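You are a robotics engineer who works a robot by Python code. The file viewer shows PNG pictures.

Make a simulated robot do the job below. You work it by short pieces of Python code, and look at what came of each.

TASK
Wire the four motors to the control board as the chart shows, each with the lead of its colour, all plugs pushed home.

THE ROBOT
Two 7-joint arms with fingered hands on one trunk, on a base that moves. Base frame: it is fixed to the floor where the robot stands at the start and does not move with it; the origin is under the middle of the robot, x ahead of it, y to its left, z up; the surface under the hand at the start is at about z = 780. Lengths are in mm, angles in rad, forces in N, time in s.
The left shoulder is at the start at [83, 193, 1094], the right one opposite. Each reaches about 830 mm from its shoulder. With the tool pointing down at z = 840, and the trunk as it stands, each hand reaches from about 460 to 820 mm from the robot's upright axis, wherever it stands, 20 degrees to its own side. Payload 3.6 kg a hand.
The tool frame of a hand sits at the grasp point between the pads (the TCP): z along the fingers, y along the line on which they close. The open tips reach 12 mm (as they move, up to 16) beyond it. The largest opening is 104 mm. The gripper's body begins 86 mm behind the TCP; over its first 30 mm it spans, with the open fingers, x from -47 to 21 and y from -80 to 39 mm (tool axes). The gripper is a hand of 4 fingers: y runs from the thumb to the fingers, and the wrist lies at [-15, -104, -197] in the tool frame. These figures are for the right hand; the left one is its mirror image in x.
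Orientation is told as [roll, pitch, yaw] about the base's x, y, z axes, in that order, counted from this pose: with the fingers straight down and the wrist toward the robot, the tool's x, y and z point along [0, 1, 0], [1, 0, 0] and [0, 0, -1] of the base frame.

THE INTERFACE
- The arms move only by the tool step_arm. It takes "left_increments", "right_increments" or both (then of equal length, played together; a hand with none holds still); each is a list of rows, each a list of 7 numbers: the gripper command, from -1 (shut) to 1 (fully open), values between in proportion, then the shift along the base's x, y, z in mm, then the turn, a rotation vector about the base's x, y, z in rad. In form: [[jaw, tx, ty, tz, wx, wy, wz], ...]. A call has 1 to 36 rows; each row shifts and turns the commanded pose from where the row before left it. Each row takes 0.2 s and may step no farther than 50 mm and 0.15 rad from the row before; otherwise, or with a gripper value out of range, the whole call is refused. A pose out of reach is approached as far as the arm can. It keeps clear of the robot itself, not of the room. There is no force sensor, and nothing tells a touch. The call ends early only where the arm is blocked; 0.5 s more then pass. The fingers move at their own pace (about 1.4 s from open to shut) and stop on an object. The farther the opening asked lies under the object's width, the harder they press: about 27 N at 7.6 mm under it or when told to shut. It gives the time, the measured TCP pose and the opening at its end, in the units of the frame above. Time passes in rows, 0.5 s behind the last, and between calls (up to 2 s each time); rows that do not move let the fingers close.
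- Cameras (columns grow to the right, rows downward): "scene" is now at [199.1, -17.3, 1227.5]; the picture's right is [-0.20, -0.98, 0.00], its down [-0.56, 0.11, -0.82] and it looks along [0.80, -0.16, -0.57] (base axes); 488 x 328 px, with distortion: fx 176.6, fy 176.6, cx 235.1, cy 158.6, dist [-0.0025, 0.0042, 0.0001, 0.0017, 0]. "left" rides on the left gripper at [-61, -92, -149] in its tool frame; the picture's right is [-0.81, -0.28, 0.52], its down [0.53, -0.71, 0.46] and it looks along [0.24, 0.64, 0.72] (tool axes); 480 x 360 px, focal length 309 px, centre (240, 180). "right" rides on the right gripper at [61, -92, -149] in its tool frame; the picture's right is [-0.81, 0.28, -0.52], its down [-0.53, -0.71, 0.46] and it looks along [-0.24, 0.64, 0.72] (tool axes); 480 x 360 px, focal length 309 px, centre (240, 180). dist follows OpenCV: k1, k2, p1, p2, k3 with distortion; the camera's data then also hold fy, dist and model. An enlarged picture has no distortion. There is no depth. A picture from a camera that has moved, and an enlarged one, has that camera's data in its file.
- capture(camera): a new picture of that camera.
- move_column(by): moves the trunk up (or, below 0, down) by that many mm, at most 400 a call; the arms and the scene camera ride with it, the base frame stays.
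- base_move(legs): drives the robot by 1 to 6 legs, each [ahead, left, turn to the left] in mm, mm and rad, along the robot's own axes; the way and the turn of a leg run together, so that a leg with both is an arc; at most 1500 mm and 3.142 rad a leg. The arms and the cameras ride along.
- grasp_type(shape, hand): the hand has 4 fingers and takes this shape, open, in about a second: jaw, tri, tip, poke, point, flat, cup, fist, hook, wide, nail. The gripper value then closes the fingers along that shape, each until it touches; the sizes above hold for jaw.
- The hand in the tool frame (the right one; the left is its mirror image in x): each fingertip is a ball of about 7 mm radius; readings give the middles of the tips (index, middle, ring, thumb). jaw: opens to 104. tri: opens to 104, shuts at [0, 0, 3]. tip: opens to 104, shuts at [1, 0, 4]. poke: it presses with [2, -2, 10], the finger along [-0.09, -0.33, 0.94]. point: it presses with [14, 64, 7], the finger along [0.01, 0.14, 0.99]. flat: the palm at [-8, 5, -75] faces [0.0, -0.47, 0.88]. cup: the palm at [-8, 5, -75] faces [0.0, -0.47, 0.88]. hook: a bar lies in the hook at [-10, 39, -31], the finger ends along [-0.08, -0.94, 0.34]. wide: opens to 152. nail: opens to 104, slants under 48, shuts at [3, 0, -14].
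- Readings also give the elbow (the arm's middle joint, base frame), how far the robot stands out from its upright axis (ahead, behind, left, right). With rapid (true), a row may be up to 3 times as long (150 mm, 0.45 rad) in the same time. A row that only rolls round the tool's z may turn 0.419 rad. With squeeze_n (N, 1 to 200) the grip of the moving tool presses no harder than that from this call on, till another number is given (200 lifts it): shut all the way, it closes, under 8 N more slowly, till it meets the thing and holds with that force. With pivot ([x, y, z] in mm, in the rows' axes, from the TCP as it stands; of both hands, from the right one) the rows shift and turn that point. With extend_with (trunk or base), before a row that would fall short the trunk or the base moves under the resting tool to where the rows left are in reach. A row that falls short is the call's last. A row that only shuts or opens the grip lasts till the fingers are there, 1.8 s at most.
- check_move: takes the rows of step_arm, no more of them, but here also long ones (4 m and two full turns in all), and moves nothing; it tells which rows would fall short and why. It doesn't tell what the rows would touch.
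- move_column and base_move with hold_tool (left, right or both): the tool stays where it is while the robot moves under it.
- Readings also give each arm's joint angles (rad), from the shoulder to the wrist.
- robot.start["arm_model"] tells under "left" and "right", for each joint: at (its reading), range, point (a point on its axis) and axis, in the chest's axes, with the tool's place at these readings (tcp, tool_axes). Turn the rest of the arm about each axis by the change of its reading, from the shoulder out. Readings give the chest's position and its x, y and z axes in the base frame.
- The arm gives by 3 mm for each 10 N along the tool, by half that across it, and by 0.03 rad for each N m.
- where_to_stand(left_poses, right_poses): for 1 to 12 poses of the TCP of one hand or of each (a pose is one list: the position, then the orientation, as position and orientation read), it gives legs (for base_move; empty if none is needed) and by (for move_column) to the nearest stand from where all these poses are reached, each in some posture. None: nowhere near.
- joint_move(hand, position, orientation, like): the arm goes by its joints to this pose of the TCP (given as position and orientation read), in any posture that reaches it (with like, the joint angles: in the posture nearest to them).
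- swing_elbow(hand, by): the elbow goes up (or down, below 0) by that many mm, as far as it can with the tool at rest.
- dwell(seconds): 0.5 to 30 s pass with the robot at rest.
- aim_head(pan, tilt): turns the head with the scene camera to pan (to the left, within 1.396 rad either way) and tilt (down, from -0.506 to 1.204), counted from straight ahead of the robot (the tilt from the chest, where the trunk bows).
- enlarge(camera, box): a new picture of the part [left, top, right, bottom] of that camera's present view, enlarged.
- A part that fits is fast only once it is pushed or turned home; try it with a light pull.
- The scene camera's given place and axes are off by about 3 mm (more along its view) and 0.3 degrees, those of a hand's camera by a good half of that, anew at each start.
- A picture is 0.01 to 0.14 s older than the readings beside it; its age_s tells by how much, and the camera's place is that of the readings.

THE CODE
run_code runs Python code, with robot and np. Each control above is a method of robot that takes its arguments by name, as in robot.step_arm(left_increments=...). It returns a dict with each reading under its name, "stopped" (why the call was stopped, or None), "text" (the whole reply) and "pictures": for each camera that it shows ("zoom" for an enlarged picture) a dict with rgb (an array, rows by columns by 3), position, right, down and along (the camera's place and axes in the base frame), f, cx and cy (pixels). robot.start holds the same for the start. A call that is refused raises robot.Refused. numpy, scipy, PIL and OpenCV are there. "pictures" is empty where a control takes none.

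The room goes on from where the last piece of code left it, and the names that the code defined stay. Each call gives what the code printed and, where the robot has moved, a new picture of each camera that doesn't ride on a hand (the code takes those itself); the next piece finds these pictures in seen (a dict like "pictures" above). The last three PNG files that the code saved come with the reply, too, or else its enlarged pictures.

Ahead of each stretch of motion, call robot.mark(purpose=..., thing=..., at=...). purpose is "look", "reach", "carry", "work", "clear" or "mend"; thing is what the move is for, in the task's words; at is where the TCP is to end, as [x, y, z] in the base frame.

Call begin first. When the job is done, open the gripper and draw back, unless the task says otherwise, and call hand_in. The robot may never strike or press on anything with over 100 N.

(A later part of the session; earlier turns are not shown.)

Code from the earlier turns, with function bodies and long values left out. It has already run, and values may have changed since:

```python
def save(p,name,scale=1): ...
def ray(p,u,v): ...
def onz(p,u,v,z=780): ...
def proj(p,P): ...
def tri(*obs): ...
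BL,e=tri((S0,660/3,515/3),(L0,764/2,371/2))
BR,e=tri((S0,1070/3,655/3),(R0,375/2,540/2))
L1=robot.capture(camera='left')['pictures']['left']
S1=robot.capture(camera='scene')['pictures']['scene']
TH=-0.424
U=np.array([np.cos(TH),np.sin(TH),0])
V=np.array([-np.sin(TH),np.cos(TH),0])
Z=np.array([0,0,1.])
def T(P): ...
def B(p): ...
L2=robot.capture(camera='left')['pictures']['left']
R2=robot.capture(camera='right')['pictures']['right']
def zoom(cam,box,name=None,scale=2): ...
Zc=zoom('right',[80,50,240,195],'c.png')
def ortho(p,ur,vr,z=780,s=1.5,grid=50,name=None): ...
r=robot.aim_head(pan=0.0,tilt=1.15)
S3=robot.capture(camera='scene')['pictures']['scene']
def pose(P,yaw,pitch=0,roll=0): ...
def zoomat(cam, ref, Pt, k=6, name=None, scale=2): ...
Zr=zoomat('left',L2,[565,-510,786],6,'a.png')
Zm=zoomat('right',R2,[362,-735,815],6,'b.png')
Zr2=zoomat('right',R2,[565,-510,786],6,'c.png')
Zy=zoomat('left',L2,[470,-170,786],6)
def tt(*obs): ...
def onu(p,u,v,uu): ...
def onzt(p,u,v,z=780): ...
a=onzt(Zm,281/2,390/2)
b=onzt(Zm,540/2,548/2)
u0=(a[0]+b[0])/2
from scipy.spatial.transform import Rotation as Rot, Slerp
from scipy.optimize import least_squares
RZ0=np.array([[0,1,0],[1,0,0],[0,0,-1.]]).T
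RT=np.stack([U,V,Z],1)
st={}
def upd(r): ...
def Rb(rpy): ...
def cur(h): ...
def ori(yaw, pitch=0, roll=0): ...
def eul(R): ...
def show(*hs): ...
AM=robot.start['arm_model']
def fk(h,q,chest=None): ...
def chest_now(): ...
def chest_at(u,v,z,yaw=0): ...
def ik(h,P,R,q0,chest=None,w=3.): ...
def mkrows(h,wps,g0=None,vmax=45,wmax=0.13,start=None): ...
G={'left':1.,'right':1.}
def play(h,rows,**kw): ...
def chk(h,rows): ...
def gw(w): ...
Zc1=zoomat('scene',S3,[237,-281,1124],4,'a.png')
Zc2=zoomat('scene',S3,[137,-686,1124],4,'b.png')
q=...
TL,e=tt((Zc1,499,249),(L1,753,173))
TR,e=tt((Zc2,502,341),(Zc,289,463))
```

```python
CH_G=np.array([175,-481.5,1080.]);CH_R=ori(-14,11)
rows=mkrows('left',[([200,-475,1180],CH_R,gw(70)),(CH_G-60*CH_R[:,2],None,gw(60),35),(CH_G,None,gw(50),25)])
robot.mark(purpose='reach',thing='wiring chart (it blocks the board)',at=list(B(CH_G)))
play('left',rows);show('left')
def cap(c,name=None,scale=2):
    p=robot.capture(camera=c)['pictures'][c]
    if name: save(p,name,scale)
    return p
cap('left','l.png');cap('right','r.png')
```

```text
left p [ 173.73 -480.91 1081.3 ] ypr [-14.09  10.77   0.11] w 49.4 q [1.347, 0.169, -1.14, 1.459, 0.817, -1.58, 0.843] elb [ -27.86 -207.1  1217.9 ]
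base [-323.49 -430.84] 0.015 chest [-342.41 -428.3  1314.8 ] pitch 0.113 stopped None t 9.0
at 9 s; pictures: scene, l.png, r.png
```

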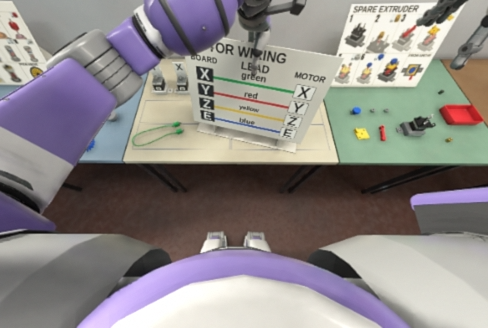

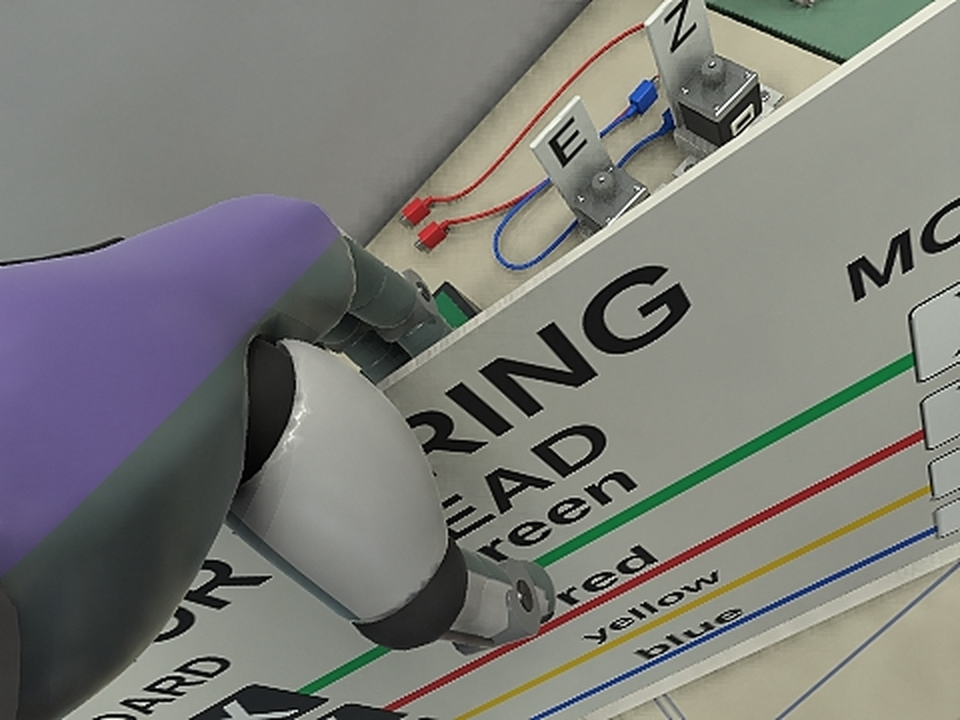

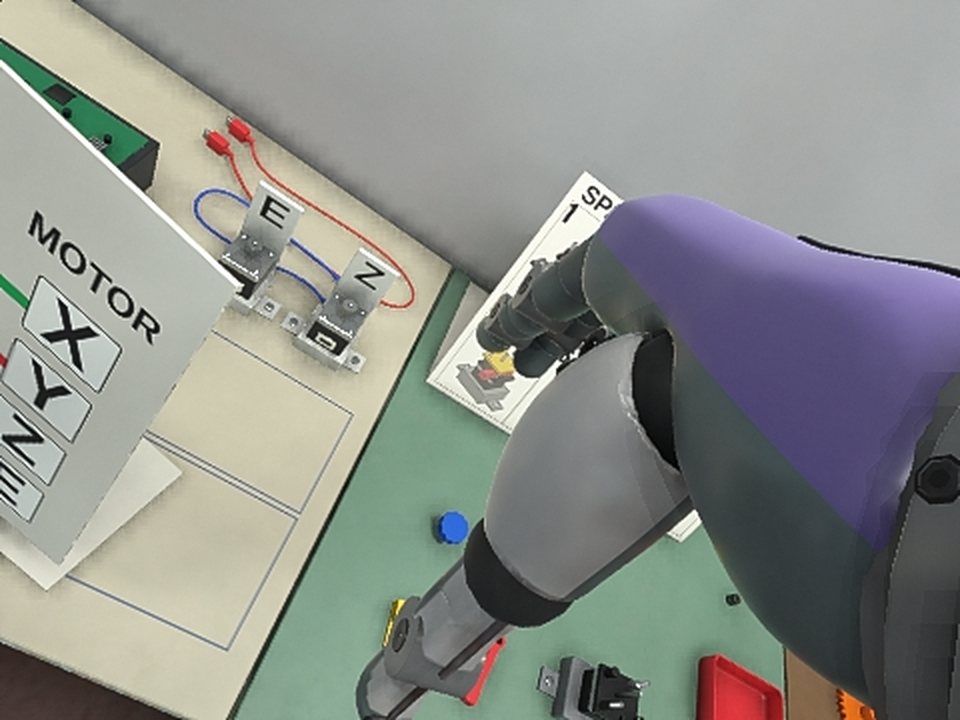

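```python
L4=cap('left');Zbl=zoomat('left',L4,[465,-690,790],4,'a.png')
Rref=zoomat('right',R2,[130,-680,790],3)
robot.mark(purpose='carry',thing='wiring chart (set aside for the job)',at=list(B(CH_G+[0,0,14])))
play('left',[[-1,0,0,0,0,0,0]]);show('left')
p,R=cur('left')
play('left',mkrows('left',[(p+[0,0,14],None,-1,5)]));show('left')
cap('left','l.png');zoomat('right',R2,[130,-680,790],3,'r.png')
```

```text
left p [ 173.83 -480.87 1081.2 ] ypr [-14.04  10.83  -0.06] w 0.1 q [1.349, 0.169, -1.14, 1.457, 0.819, -1.58, 0.841] elb [ -27.86 -207.1  1217.9 ]
base [-323.49 -430.84] 0.015 chest [-342.41 -428.3  1314.8 ] pitch 0.113 stopped None t 11.3
left p [ 174.23 -480.79 1095.  ] ypr [-14.04  10.83   0.06] w 0.1 q [1.372, 0.162, -1.124, 1.456, 0.833, -1.604, 0.838] elb [ -25.65 -211.04 1226.1 ]
base [-323.49 -430.84] 0.015 chest [-342.28 -428.35 1314.8 ] pitch 0.113 stopped None t 12.3
at 12 s; pictures: scene, a.png, l.png, r.png
```

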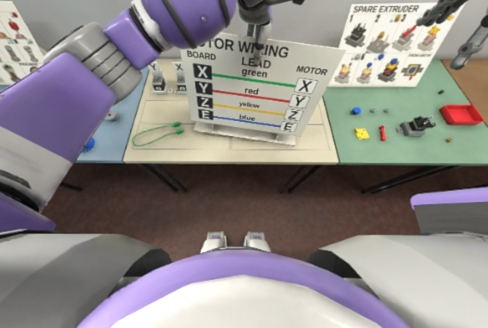

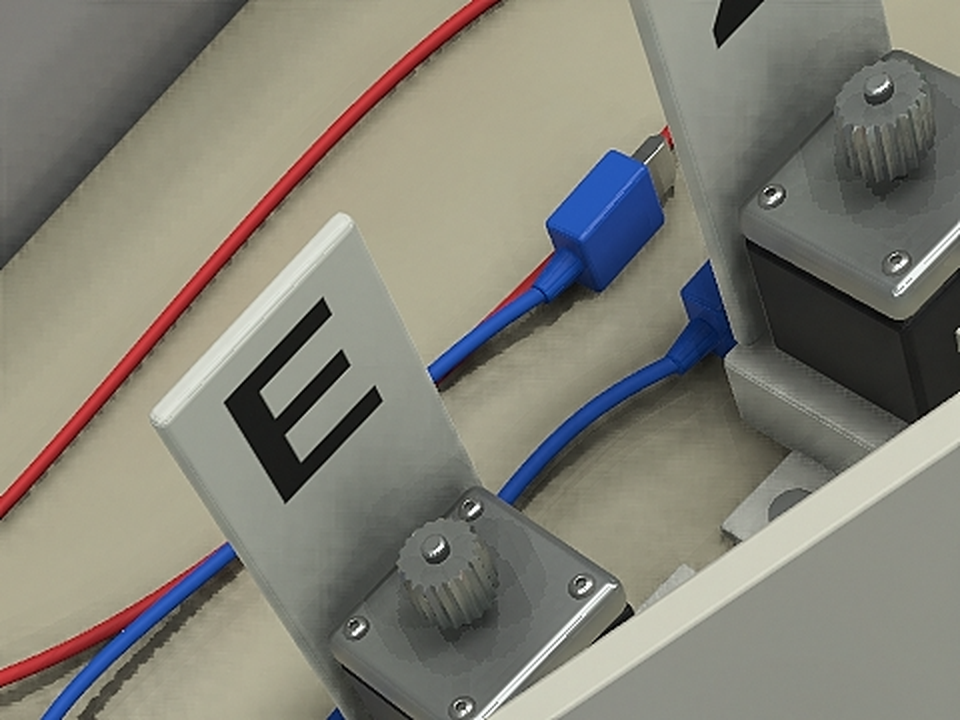

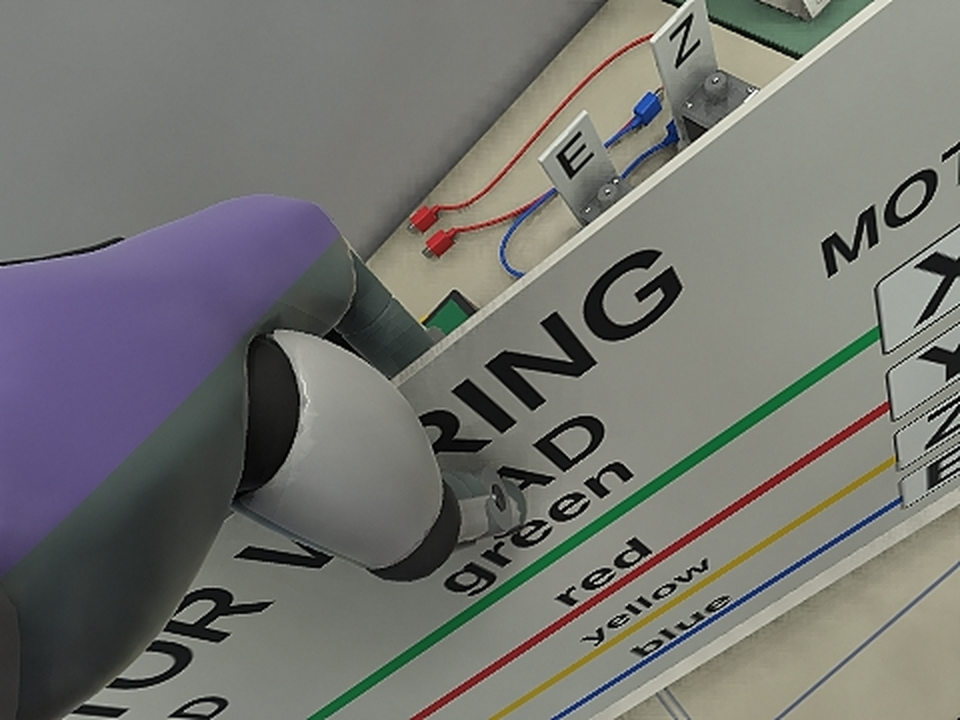

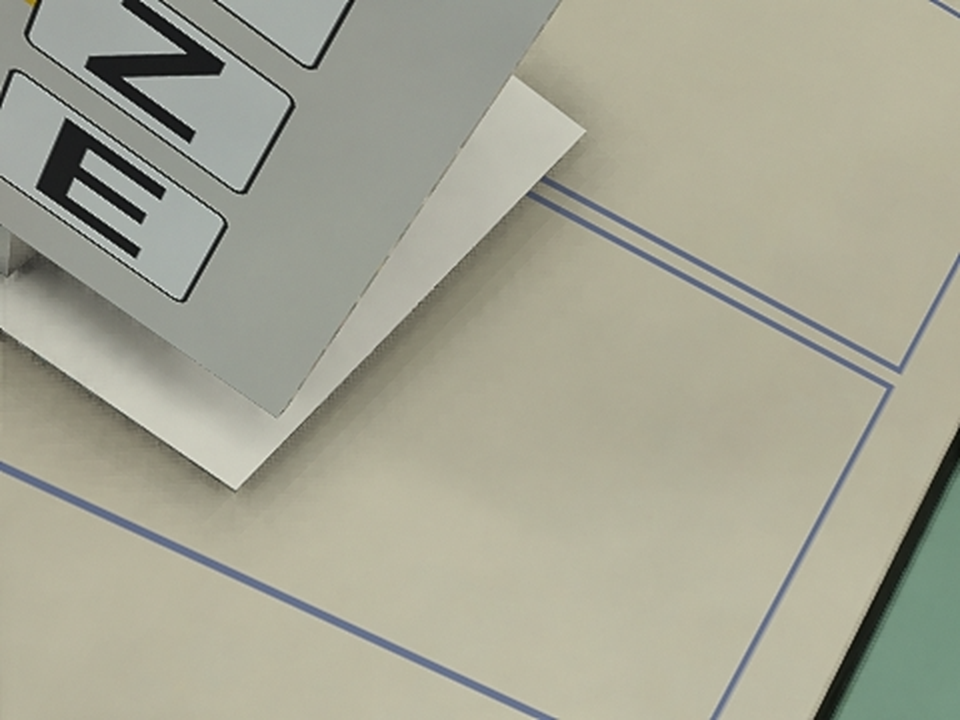

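```python
S5=cap('scene');Z5=zoom('scene',[170,20,350,160],'a.png')
Rf=zoomat('right',R2,[130,-680,790],3)
q=st['left_joint angles']
for P,R,ch in (([240,-290,1190],ori(-3,8),None),([240,-290,1190],ori(-3,8),chest_at(-324,-431,1204)),([240,-290,1170],ori(-3,8),chest_at(-324,-431,1204)),([420,190,1170],ori(0,8),chest_at(-170,0,1204)),([513,190,1160],ori(0,8),chest_at(-170,0,1204)),([513,190,1081],ori(0,11),chest_at(-170,0,1204))):
    q,e1,e2=ik('left',np.array(P,float),R,q,ch);print(P,q,round(e1,1),round(e2,3),fk('left',q,ch)[2][3])
```

```text
[240, -290, 1190] [ 1.5   0.49 -0.95  1.39  0.95 -1.65  0.63] 0.0 0.0 [ -39.72 -109.02 1274.74]
[240, -290, 1190] [ 1.92  0.47 -0.83  1.44  1.03 -1.92  0.65] 0.0 0.0 [   8.76 -116.01 1211.82]
[240, -290, 1170] [ 1.87  0.49 -0.83  1.49  1.02 -1.9   0.67] 0.0 0.0 [   6.76 -110.55 1198.18]
[420, 190, 1170] [ 1.89  0.54 -0.83  1.36  1.   -1.84  0.56] 0.0 0.0 [ 154.27  333.94 1203.38]
[513, 190, 1160] [ 2.05  0.26 -0.91  0.63  0.91 -1.56  0.24] 0.0 0.0 [ 177.81  251.77 1249.81]
[513, 190, 1081] [ 1.9   0.3  -0.93  0.72  0.91 -1.51  0.29] 0.0 0.0 [ 179.83  263.57 1203.03]
at 12 s; pictures: a.png
```

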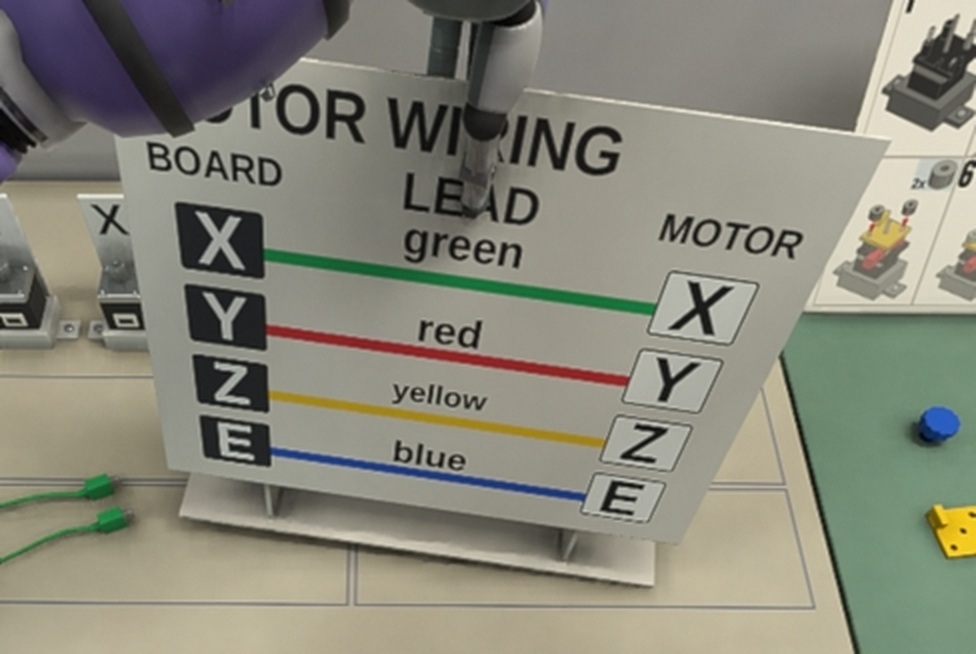

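```python
CM=dict(fFL=[0,208,2],fFR=[0,-208,2],fBR=[130,-208,2],fBL=[130,208,2],bL=[10,208.5,55],bR=[10,-208.5,55],tL=[85,208.5,343],tR=[85,-208.5,343])
def projt(p,Pt): return proj(p,B(Pt))
def fitchart(obs,x0,grip=True):
    def pts(x): 
        R=Rot.from_euler('xyz',x[3:],degrees=True).as_matrix(); return {k:x[:3]+R@np.array(v,float) for k,v in CM.items()},R
    def f(x):
        d,R=pts(x);e=[]
        for p,k,u,v in obs: e+=list((projt(p,d[k])-[u/2-.25,v/2-.25])*np.linalg.norm(B(d[k])-p['position'])/p['f'])
        if grip:
            g=R.T@(cur('left')[0]-x[:3]); e+=[(g[0]-(10+(g[2]-55)*75/288)-1)*1.0,(g[2]-300)*.3]
        return e
    s=least_squares(f,x0);d,R=pts(s.x);print('pose',s.x,'res',s.fun)
    for k in('fFL','fFR','fBL','fBR'):print(k,d[k])
    return s.x
xc=fitchart([(Z5,'fFL',179,515),(Z5,'fFR',654,585),(Z5,'bL',167,468),(Z5,'bR',680,544),(Z5,'tR',890,141),(Rf,'fFR',236,489),(Rf,'fBR',587,130),(Rf,'bR',279,417)],[104,-459,790,0,0,-14])
robot.mark(purpose='carry',thing='wiring chart (set aside for the job)',at=list(B([230,-290,1185])))
p,R=cur('left')
play('left',mkrows('left',[(p+[3,5,45],None,-1,18),([195,-430,1175],ori(-11,10),-1,28),([230,-290,1185],ori(-5,9),-1,32)]))
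r=upd(robot.move_column(by=-110,hold_tool='left'));show()
cap('scene','s.png');
```

```text
pose [ 109.31 -461.12  793.51    2.7    -1.78   -7.46] res [-2.53 -1.61 -1.76 -3.38 -0.22  0.28 -3.38 -2.74 -1.41 -0.62  1.24  3.44  0.04  2.97  2.88  3.48  1.6  -0.16]
fFL [ 135.9  -255.16  805.31]
fFR [  82.56 -667.26  785.71]
fBL [ 264.74 -272.03  809.35]
fBR [ 211.4  -684.13  789.75]
left p [ 231.12 -290.1  1186.4 ] ypr [-4.81  9.28 -0.17] w 0.1 q [1.99, 0.487, -0.796, 1.534, 1.08, -1.979, 0.681] elb [  21.73 -106.49 1202.  ]
right p [  57.86 -783.25 1110.  ] ypr [ 0.4  -0.06  0.11] w 103.8 q [0.511, 1.285, 0.6, 2.297, 1.388, -1.717, 0.55] elb [-230.05 -925.17 1121.9 ]
base [-323.49 -430.84] 0.015 chest [-279.13 -429.47 1199.9 ] pitch 0.414 stopped None t 17.4
at 17 s; pictures: scene, s.png
```

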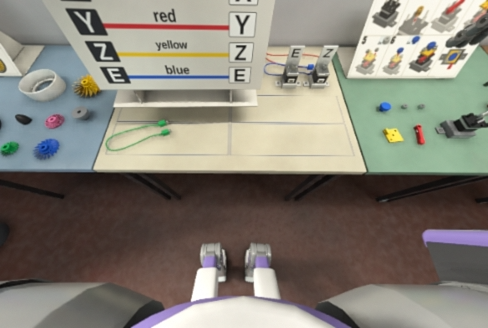

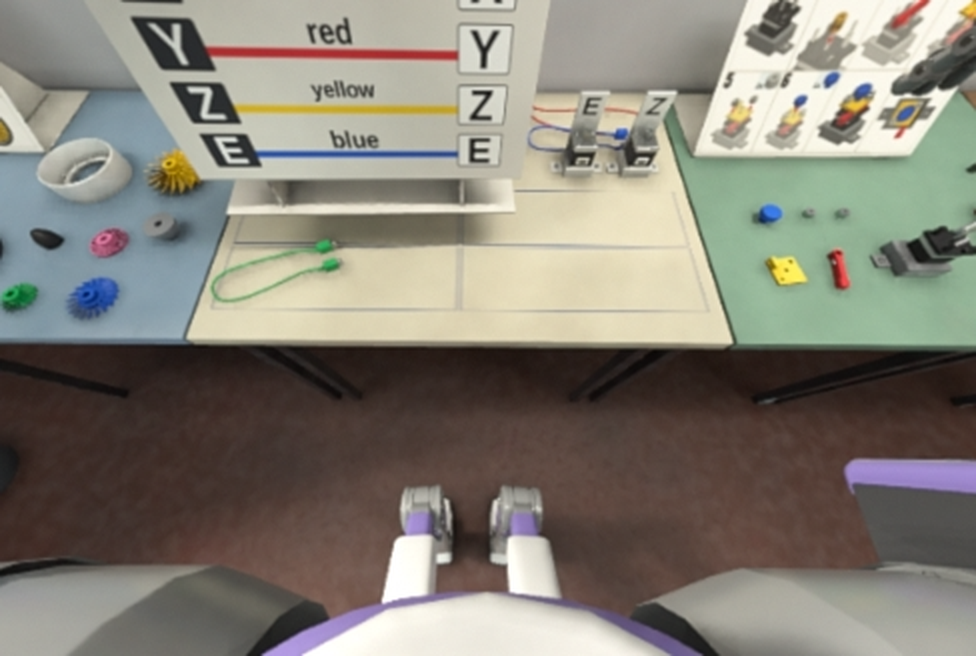

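```python
def basemove(u,v,yaw=0,**kw):
    x,y,a=st['robot x, y, heading'];d=B([u,v,0])-[x,y,0];t=TH+np.radians(yaw)-a
    c,s=np.cos(a),np.sin(a);dx,dy=c*d[0]+s*d[1],-s*d[0]+c*d[1]
    if abs(t)>1e-3:  # arc: solve for the twist
        A=np.array([[np.sin(t),-(1-np.cos(t))],[1-np.cos(t),np.sin(t)]])/t; dx,dy=np.linalg.solve(A,[dx,dy])
    return upd(robot.base_move(legs=[[float(dx),float(dy),float(t)]],**kw))
robot.mark(purpose='carry',thing='wiring chart (set aside for the job)',at=list(B([290,170,1186])))
upd(robot.aim_head(pan=0.1,tilt=0.8))
basemove(-265,35,0.5);show()
S6=cap('scene','s.png',3);R6=cap('right','r.png')
```

```text
left p [ 295.15  173.27 1185.1 ] ypr [-5.21  9.11  0.  ] w 0.1 q [1.988, 0.489, -0.798, 1.534, 1.079, -1.977, 0.679] elb [  83.02  357.62 1203.2 ]
right p [ 117.79 -319.53 1109.8 ] ypr [ 0.06 -0.11  0.  ] w 103.8 q [0.511, 1.283, 0.6, 2.295, 1.388, -1.717, 0.55] elb [-171.41 -461.26 1119.3 ]
base [-267.5    32.86] 0.002 chest [-217.58   35.75 1200.7 ] pitch 0.412 stopped None t 23.4
at 23 s; pictures: scene, s.png, r.png
```

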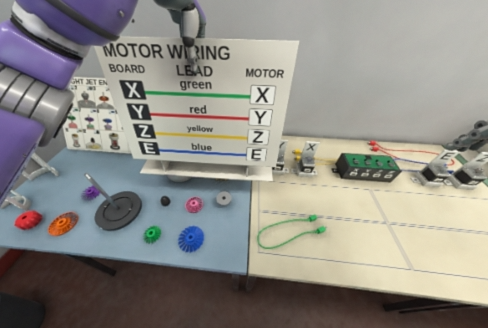

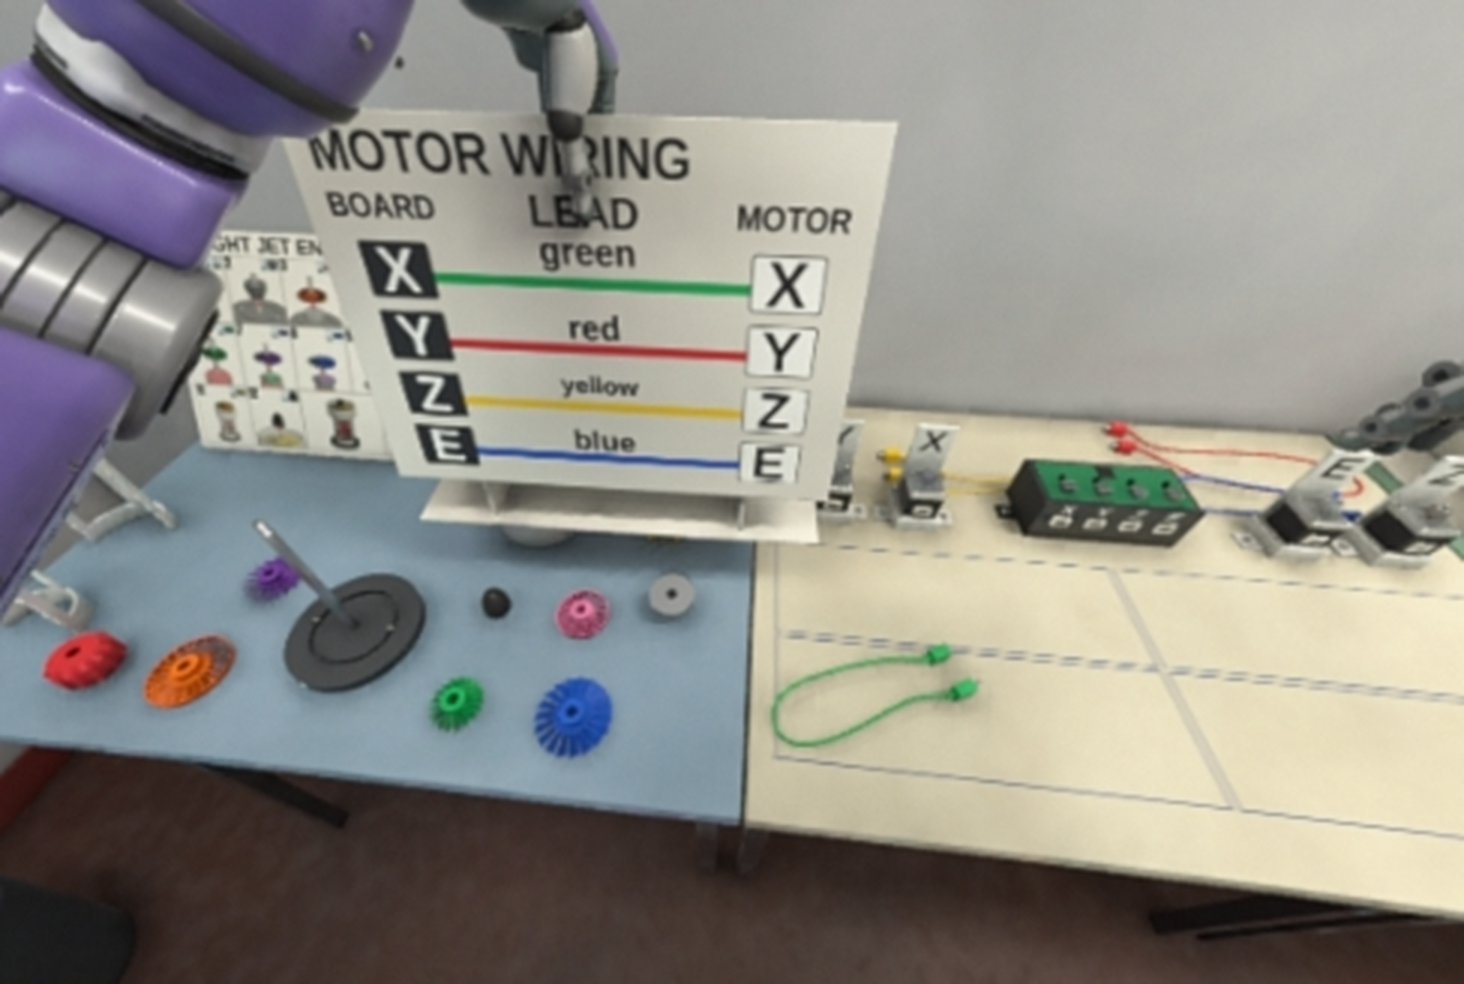

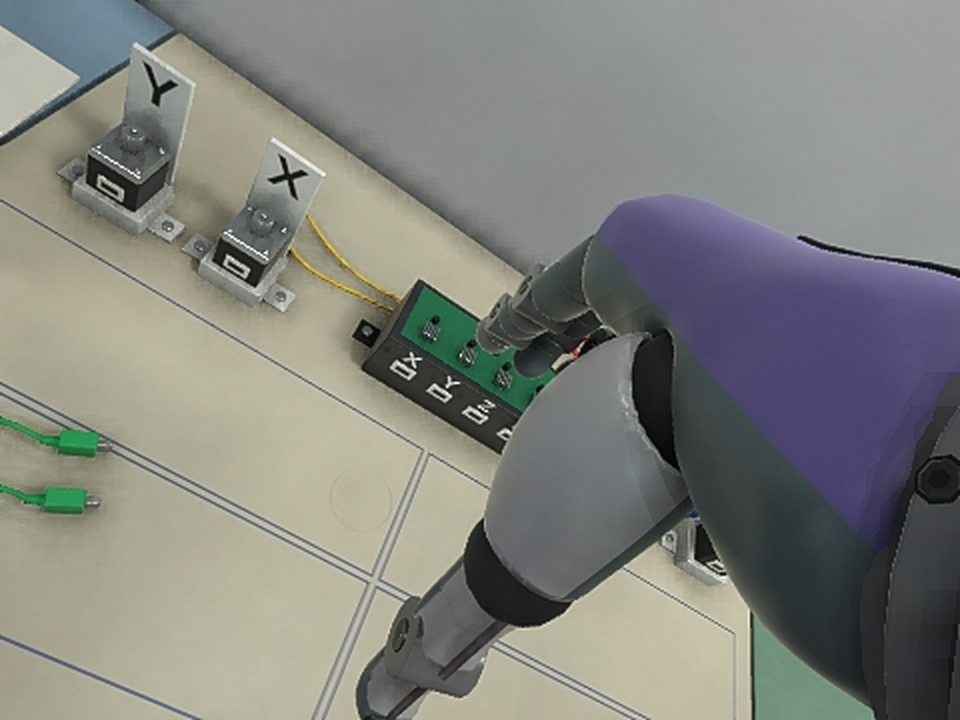

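```python
Z6=zoom('scene',[90,30,310,190],'a.png')
RS=dict(Y=zoomat('right',R6,[362,-62,812],6),X=zoomat('right',R6,[362,-175,812],6),B=zoomat('right',R6,[360,-380,812],6),G=zoomat('right',R6,[168,-172,788],6))
save(RS['G'],'b.png',2)
ortho(S6,(0,680),(-200,700),s=1.1,grid=100,name='c.png')
```

```text
at 23 s; pictures: a.png, b.png, c.png
```

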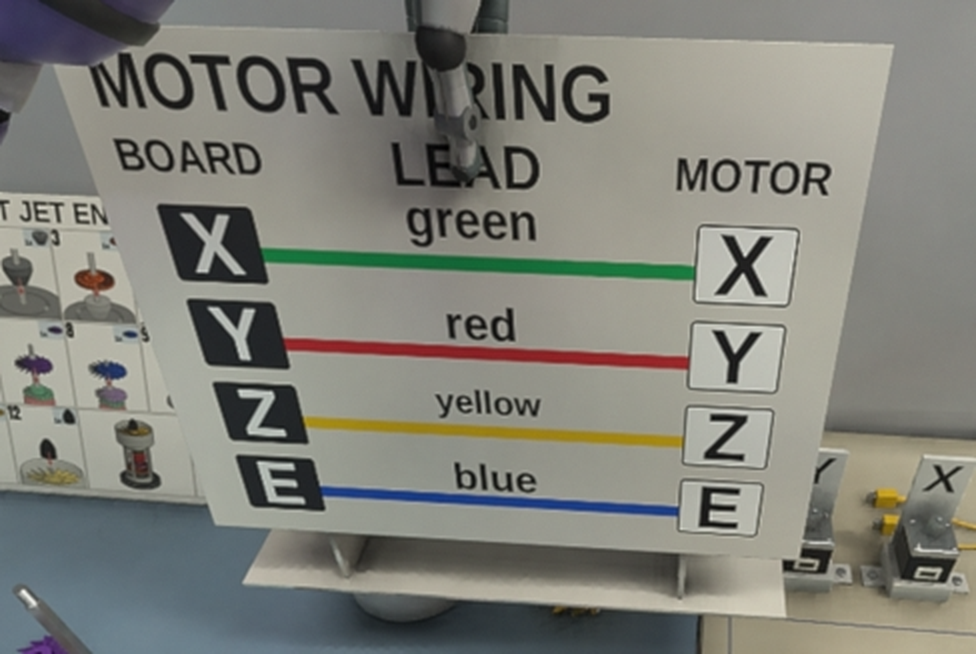

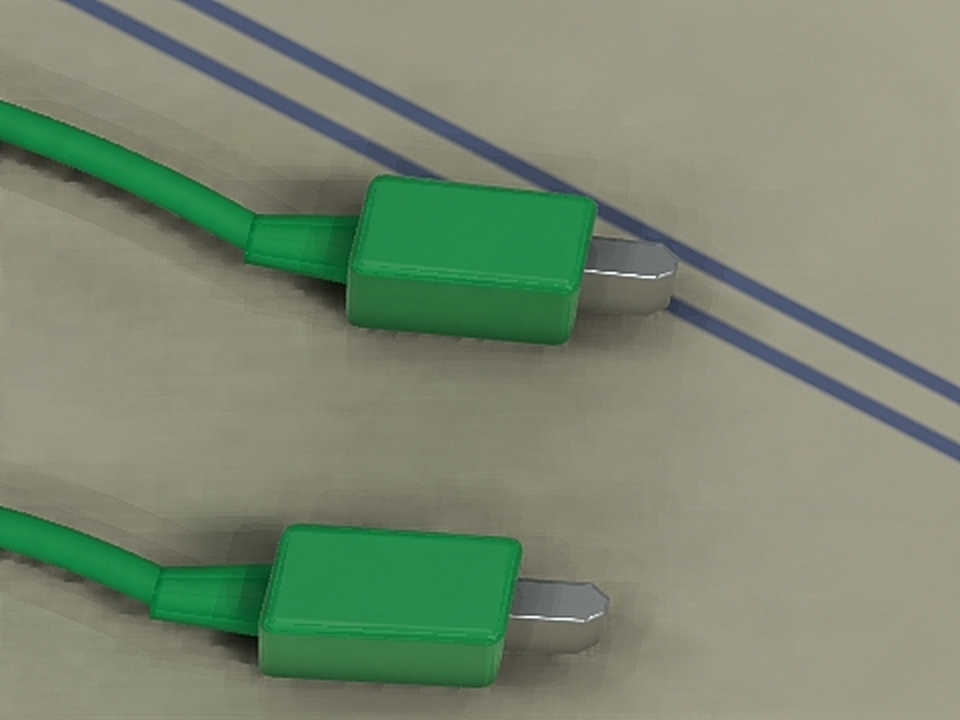

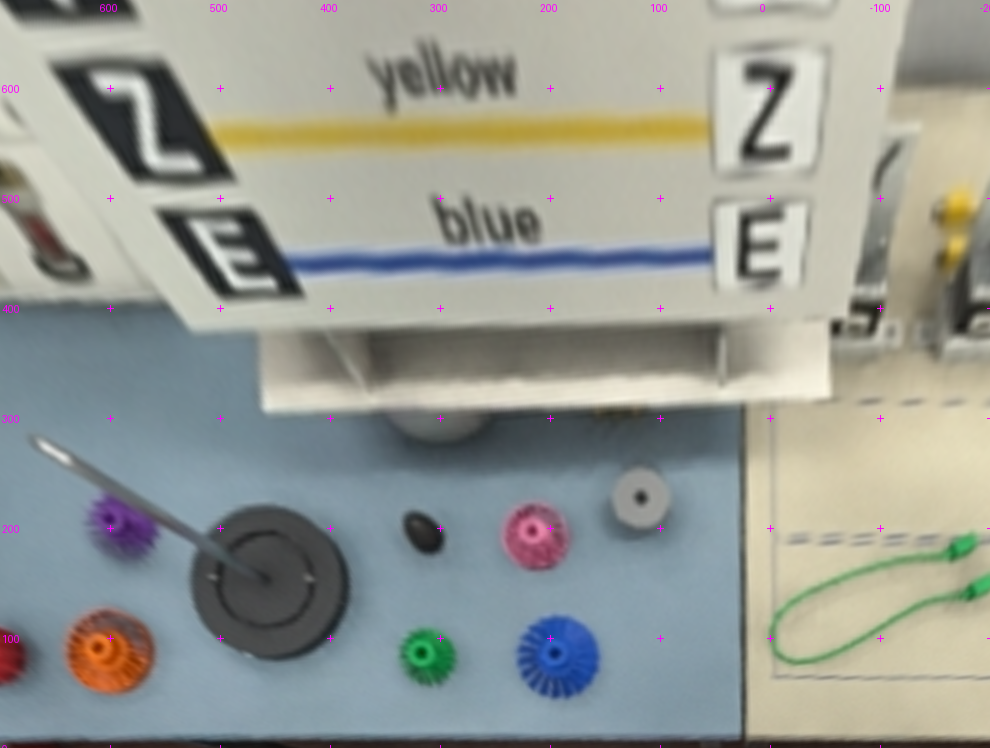

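```python
xc=fitchart([(Z6,'fFL',243,582),(Z6,'fFR',786,616),(Z6,'bL',214,524),(Z6,'bR',799,559),(Z6,'tR',893,45),(R6,'fBR',79,78)],[230,173,890,0,0,0])
# neighbour chart's near corner, fan and ring, from earlier pictures
print(onzt(S1,400/3,469/3),onzt(S1,447/3,432/3))
print('fan',onzt(L1,495/2,365/2,790),onzt(L1,470/2,345/2,790))
print('plate top',tt((R6,135,44),(L1,549,260)),tt((R6,196,84),(L1,589,251)))
q=st['left_joint angles']
def chest_shift(du,dv,dz=0):
    c,R=chest_now();return c+[du,dv,dz],R
for P,R,ch in (([515,185,1180],ori(-7,9,0),chest_shift(90,0)),([515,185,1082],ori(-7,11,0),chest_shift(90,0))):
    q,e1,e2=ik('left',np.array(P,float),R,q,ch);print(P,q,round(e1,1),round(e2,3),fk('left',q,ch)[2][3])
```

```text
pose [232.59 172.95 884.01   0.25  -2.51   1.34] res [-3.33 -1.05 -0.69 -0.46  0.67  0.86 -1.43  0.47 -1.37 -1.11  3.79  2.75  1.41 -0.58]
fFL [227.6  380.88 886.91]
fFR [237.4 -35.  885.1]
fBL [357.44 383.92 892.62]
fBR [367.24 -31.96 890.8 ]
[416.15 428.45 780.  ] [586.63 426.52 780.  ]
fan [371.26  97.93 790.  ] [413.59 142.58 790.  ]
plate top (array([457.65, -15.04, 866.2 ]), [2.2, 2.2]) (array([432.4 , -78.93, 890.49]), [1.4, 1.4])
[515, 185, 1180] [ 2.19  0.2  -0.91  0.61  0.96 -1.61  0.18] 0.0 0.0 [ 193.38  267.76 1260.9 ]
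[515, 185, 1082] [ 1.97  0.29 -0.93  0.84  0.95 -1.55  0.28] 0.0 0.0 [ 196.39  295.3  1192.7 ]
at 23 s; pictures: none, as the robot has not moved
```

```python
robot.mark(purpose='carry',thing='wiring chart (set aside for the job)',at=list(B([514,190,1078])))
basemove(-178,52,0);show()
p,R=cur('left')
Rp=ori(-6.5,11.5,0)
rows=mkrows('left',[([470,190,1183],ori(-6.5,10,0),-1,22),([510,190,1165],Rp,-1,18),([516,190,1130],Rp,-1,18),([516,190,1095],Rp,-1,14)])
chk('left',rows)
cap('scene','s.png',3);cap('left','l.png')
```

```text
left p [ 363.88  186.52 1185.2 ] ypr [-5.39  9.11 -0.06] w 0.1 q [1.988, 0.489, -0.798, 1.534, 1.079, -1.977, 0.679] elb [ 153.57  371.47 1204.  ]
right p [ 184.28 -305.21 1109.4 ] ypr [ 0.06 -0.11  0.  ] w 103.8 q [0.511, 1.283, 0.6, 2.297, 1.388, -1.717, 0.55] elb [-105.13 -446.71 1121.6 ]
base [-195.44   52.11] -0.001 chest [-149.65   51.05 1200.4 ] pitch 0.412 stopped stopped in leg 1: the robot was blocked (the scanner: something stands in the base's way); the commanded pose is now the measured one t 27.6
left hand would fall short: row 8 (row 8: the arm is stretched; short by 8.0 mm and 0.0 rad; another posture of the arm reaches the last pose; with extend_with the robot looks for a place from which the rows are in reach)
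left fingertips at the last pose, as now bent (base frame): [[1188.0, 201.0, 1090.0], [1195.0, 216.0, 1091.0], [1203.0, 231.0, 1095.0], [1181.0, 212.0, 1094.0]]
at 28 s; pictures: scene, s.png, l.png
```

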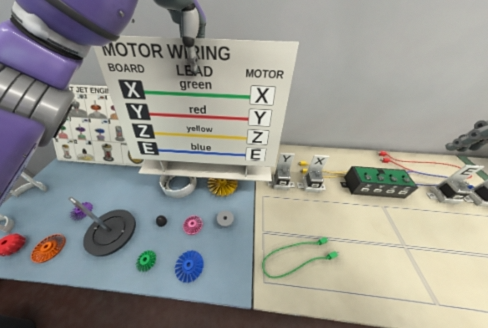

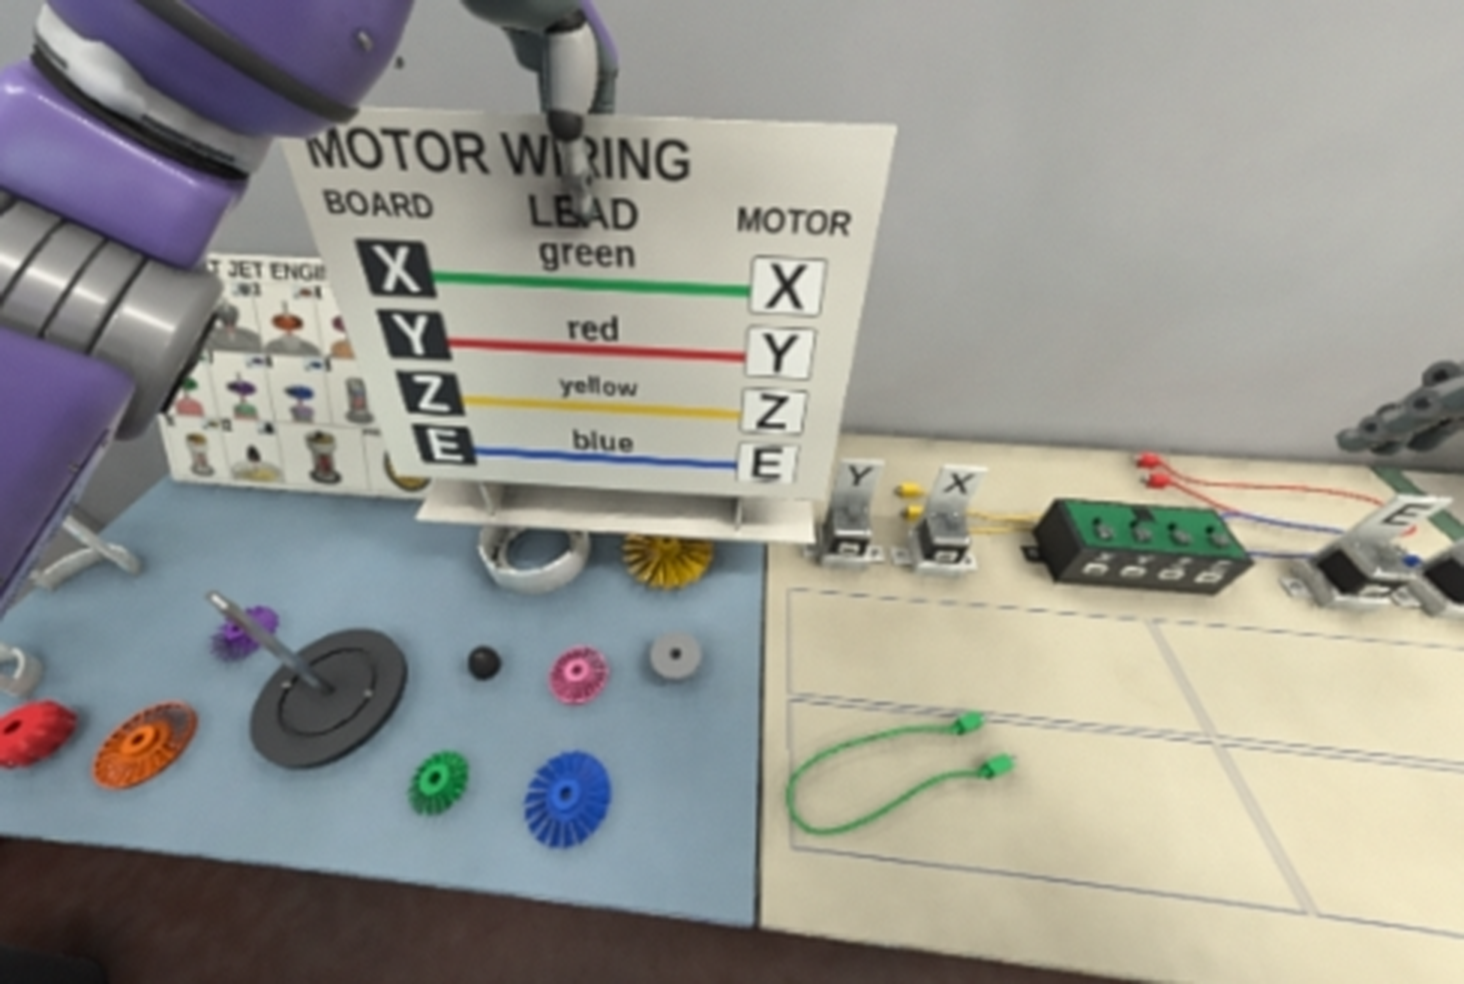

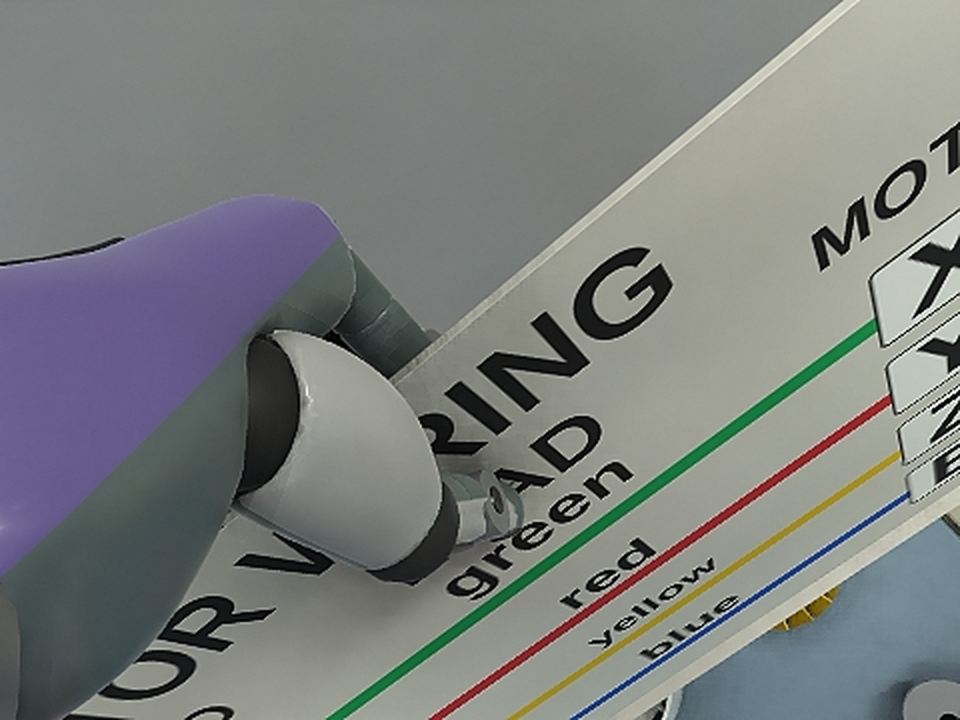

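```python
rows=mkrows('left',[([440,190,1172],ori(-6.5,9,0),-1,22),([480,190,1155],ori(-6.5,9,0),-1,18),([503,190,1130],ori(-6.5,9.3,0),-1,16),([509,190,1095],ori(-6.5,10.5,0),-1,13)])
t=robot.check_move(left_increments=rows)['text'];print(t)
if 'short' not in t:
    play('left',rows);show()
Z7=zoom('scene',[100,50,300,195],'a.png');cap('left','l.png')
```

```text
every row is in reach
left fingertips at the last pose, as now bent (base frame): [[1182.0, 204.0, 1090.0], [1189.0, 218.0, 1090.0], [1197.0, 234.0, 1095.0], [1175.0, 215.0, 1093.0]]
left p [ 507.45  189.55 1093.7 ] ypr [-6.53 10.77 -0.11] w 0.1 q [2.068, 0.216, -1.009, 0.656, 1.011, -1.491, 0.237] elb [ 179.55  287.42 1213.  ]
right p [ 184.33 -305.3  1109.4 ] ypr [ 0.06 -0.11  0.  ] w 103.8 q [0.518, 1.293, 0.604, 2.293, 1.398, -1.719, 0.553] elb [-102.01 -443.65 1121.4 ]
base [-195.44   52.11] -0.001 chest [-148.41   50.73 1197.1 ] pitch 0.417 stopped None t 30.6
at 31 s; pictures: scene, a.png, l.png
```

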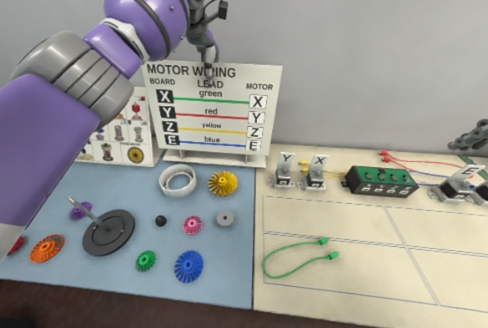

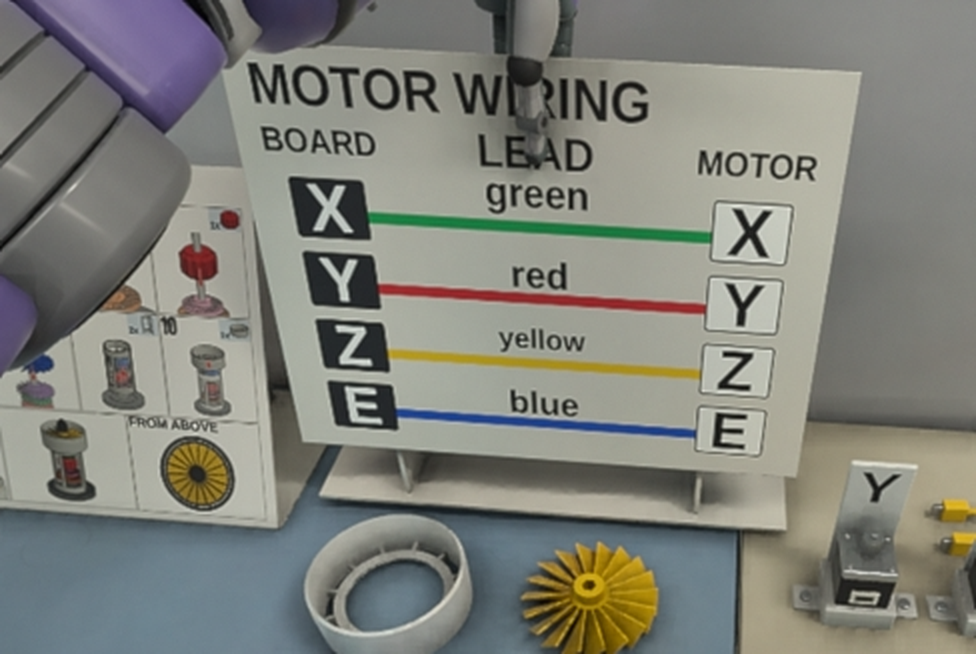

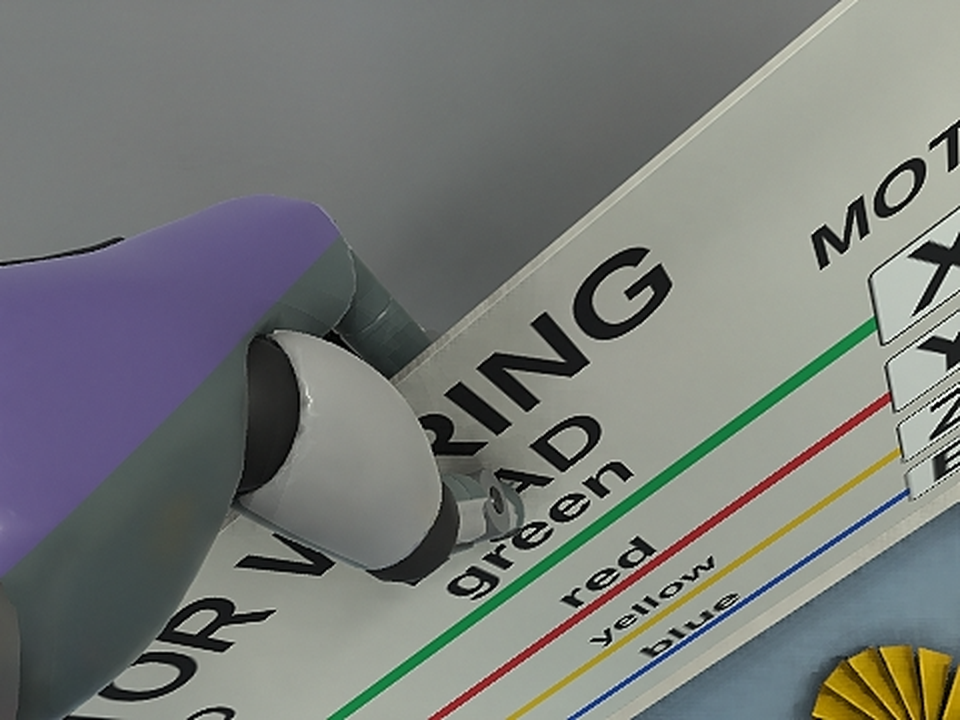

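```python
robot.mark(purpose='carry',thing='wiring chart (set aside for the job)',at=list(B([508.5,189.6,1079.5])))
play('left',mkrows('left',[([508.5,189.6,1085],ori(-6.5,11.2),-1,5),([508.5,189.6,1079.5],None,-1,3)]));show('left')
robot.mark(purpose='clear',thing='wiring chart',at=list(B([400,150,1175])))
play('left',[[gw(44),0,0,0,0,0,0]])
rows=mkrows('left',[([508,190,1130],ori(-5,6),None,20),([495,190,1160],ori(-4,3),None,20),([400,150,1175],ori(0,0),None,35)])
t=robot.check_move(left_increments=rows)['text'];print(t)
if 'short' not in t: play('left',rows);show()
Z7=zoom('scene',[100,50,300,195],'a.png');cap('left','l.png')
```

```text
left p [ 510.16  189.13 1081.9 ] ypr [-6.59 11.12  0.06] w 0.1 q [2.056, 0.201, -1.011, 0.62, 1.004, -1.47, 0.22] elb [ 179.77  280.61 1214.  ]
base [-195.44   52.11] -0.001 chest [-148.73   50.7  1197.2 ] pitch 0.417 stopped None t 31.9
every row is in reach
left fingertips at the last pose, as now bent (base frame): [[1091.0, 202.0, 1171.0], [1097.0, 218.0, 1171.0], [1104.0, 232.0, 1175.0], [1039.0, 232.0, 1172.0]]
left p [ 398.1   150.84 1173.9 ] ypr [ 0.29 -0.23 -0.  ] w 44.3 q [2.026, 0.475, -0.979, 1.564, 0.984, -1.787, 0.859] elb [ 157.01  364.58 1211.9 ]
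right p [ 183.92 -305.37 1109.4 ] ypr [-0.06  0.    0.17] w 103.8 q [0.508, 1.279, 0.599, 2.297, 1.382, -1.717, 0.548] elb [-104.58 -445.25 1121.3 ]
base [-195.44   52.11] -0.001 chest [-149.45   51.58 1202.2 ] pitch 0.41 stopped None t 35.6
at 36 s; pictures: scene, a.png, l.png
```

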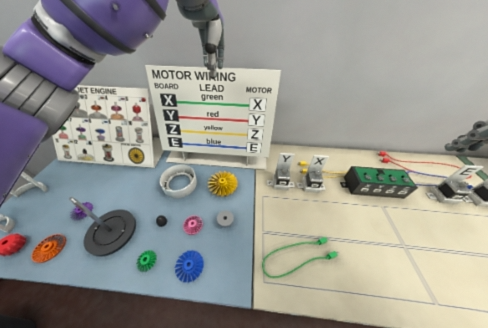

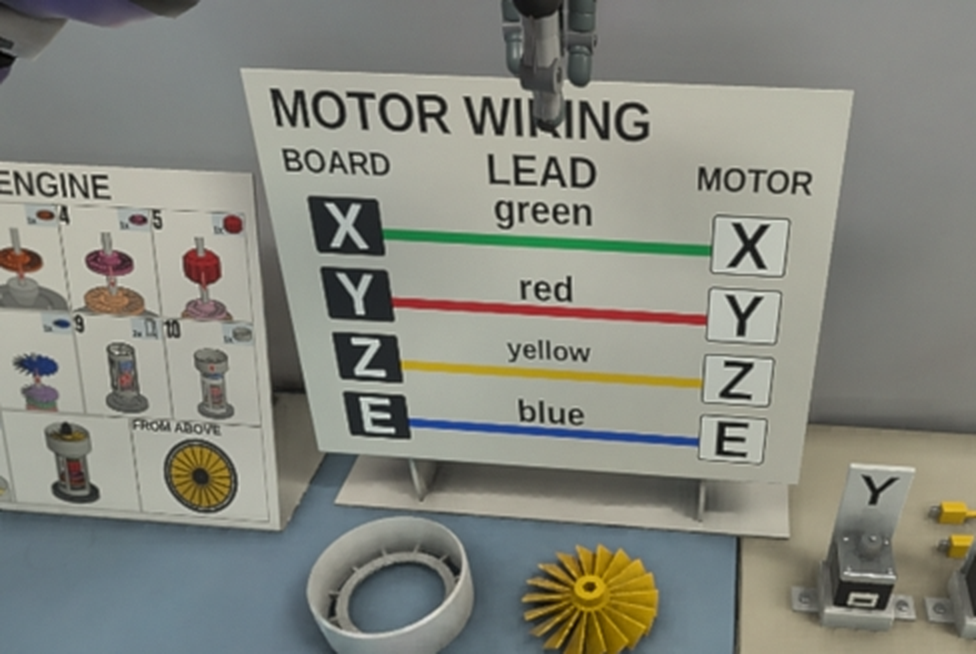

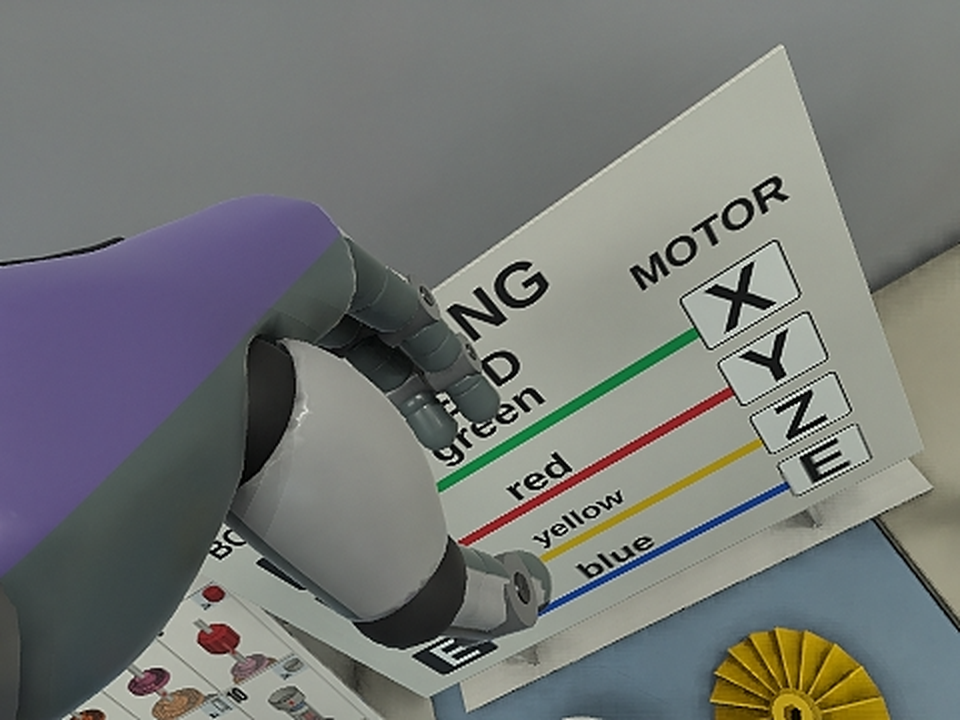

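```python
robot.mark(purpose='reach',thing='plug of the green lead',at=list(B([168,-175,790])))
r=upd(robot.grasp_type(shape='tip',hand='left'));print(r['left_fingertips'],r['left_grip_width'])
G['left']=1.
S8=cap('scene');Lh=cap('left','l.png')
zoomat('scene',S8,cur('left')[0]+[0,0,40],4,'a.png')
```

```text
[[-0.3, 56.8, 3.0], [8.8, -4.6, -44.9], [25.4, -6.8, -53.3], [0.2, -58.2, 2.2]] 92.5
at 37 s; pictures: scene, l.png, a.png
```

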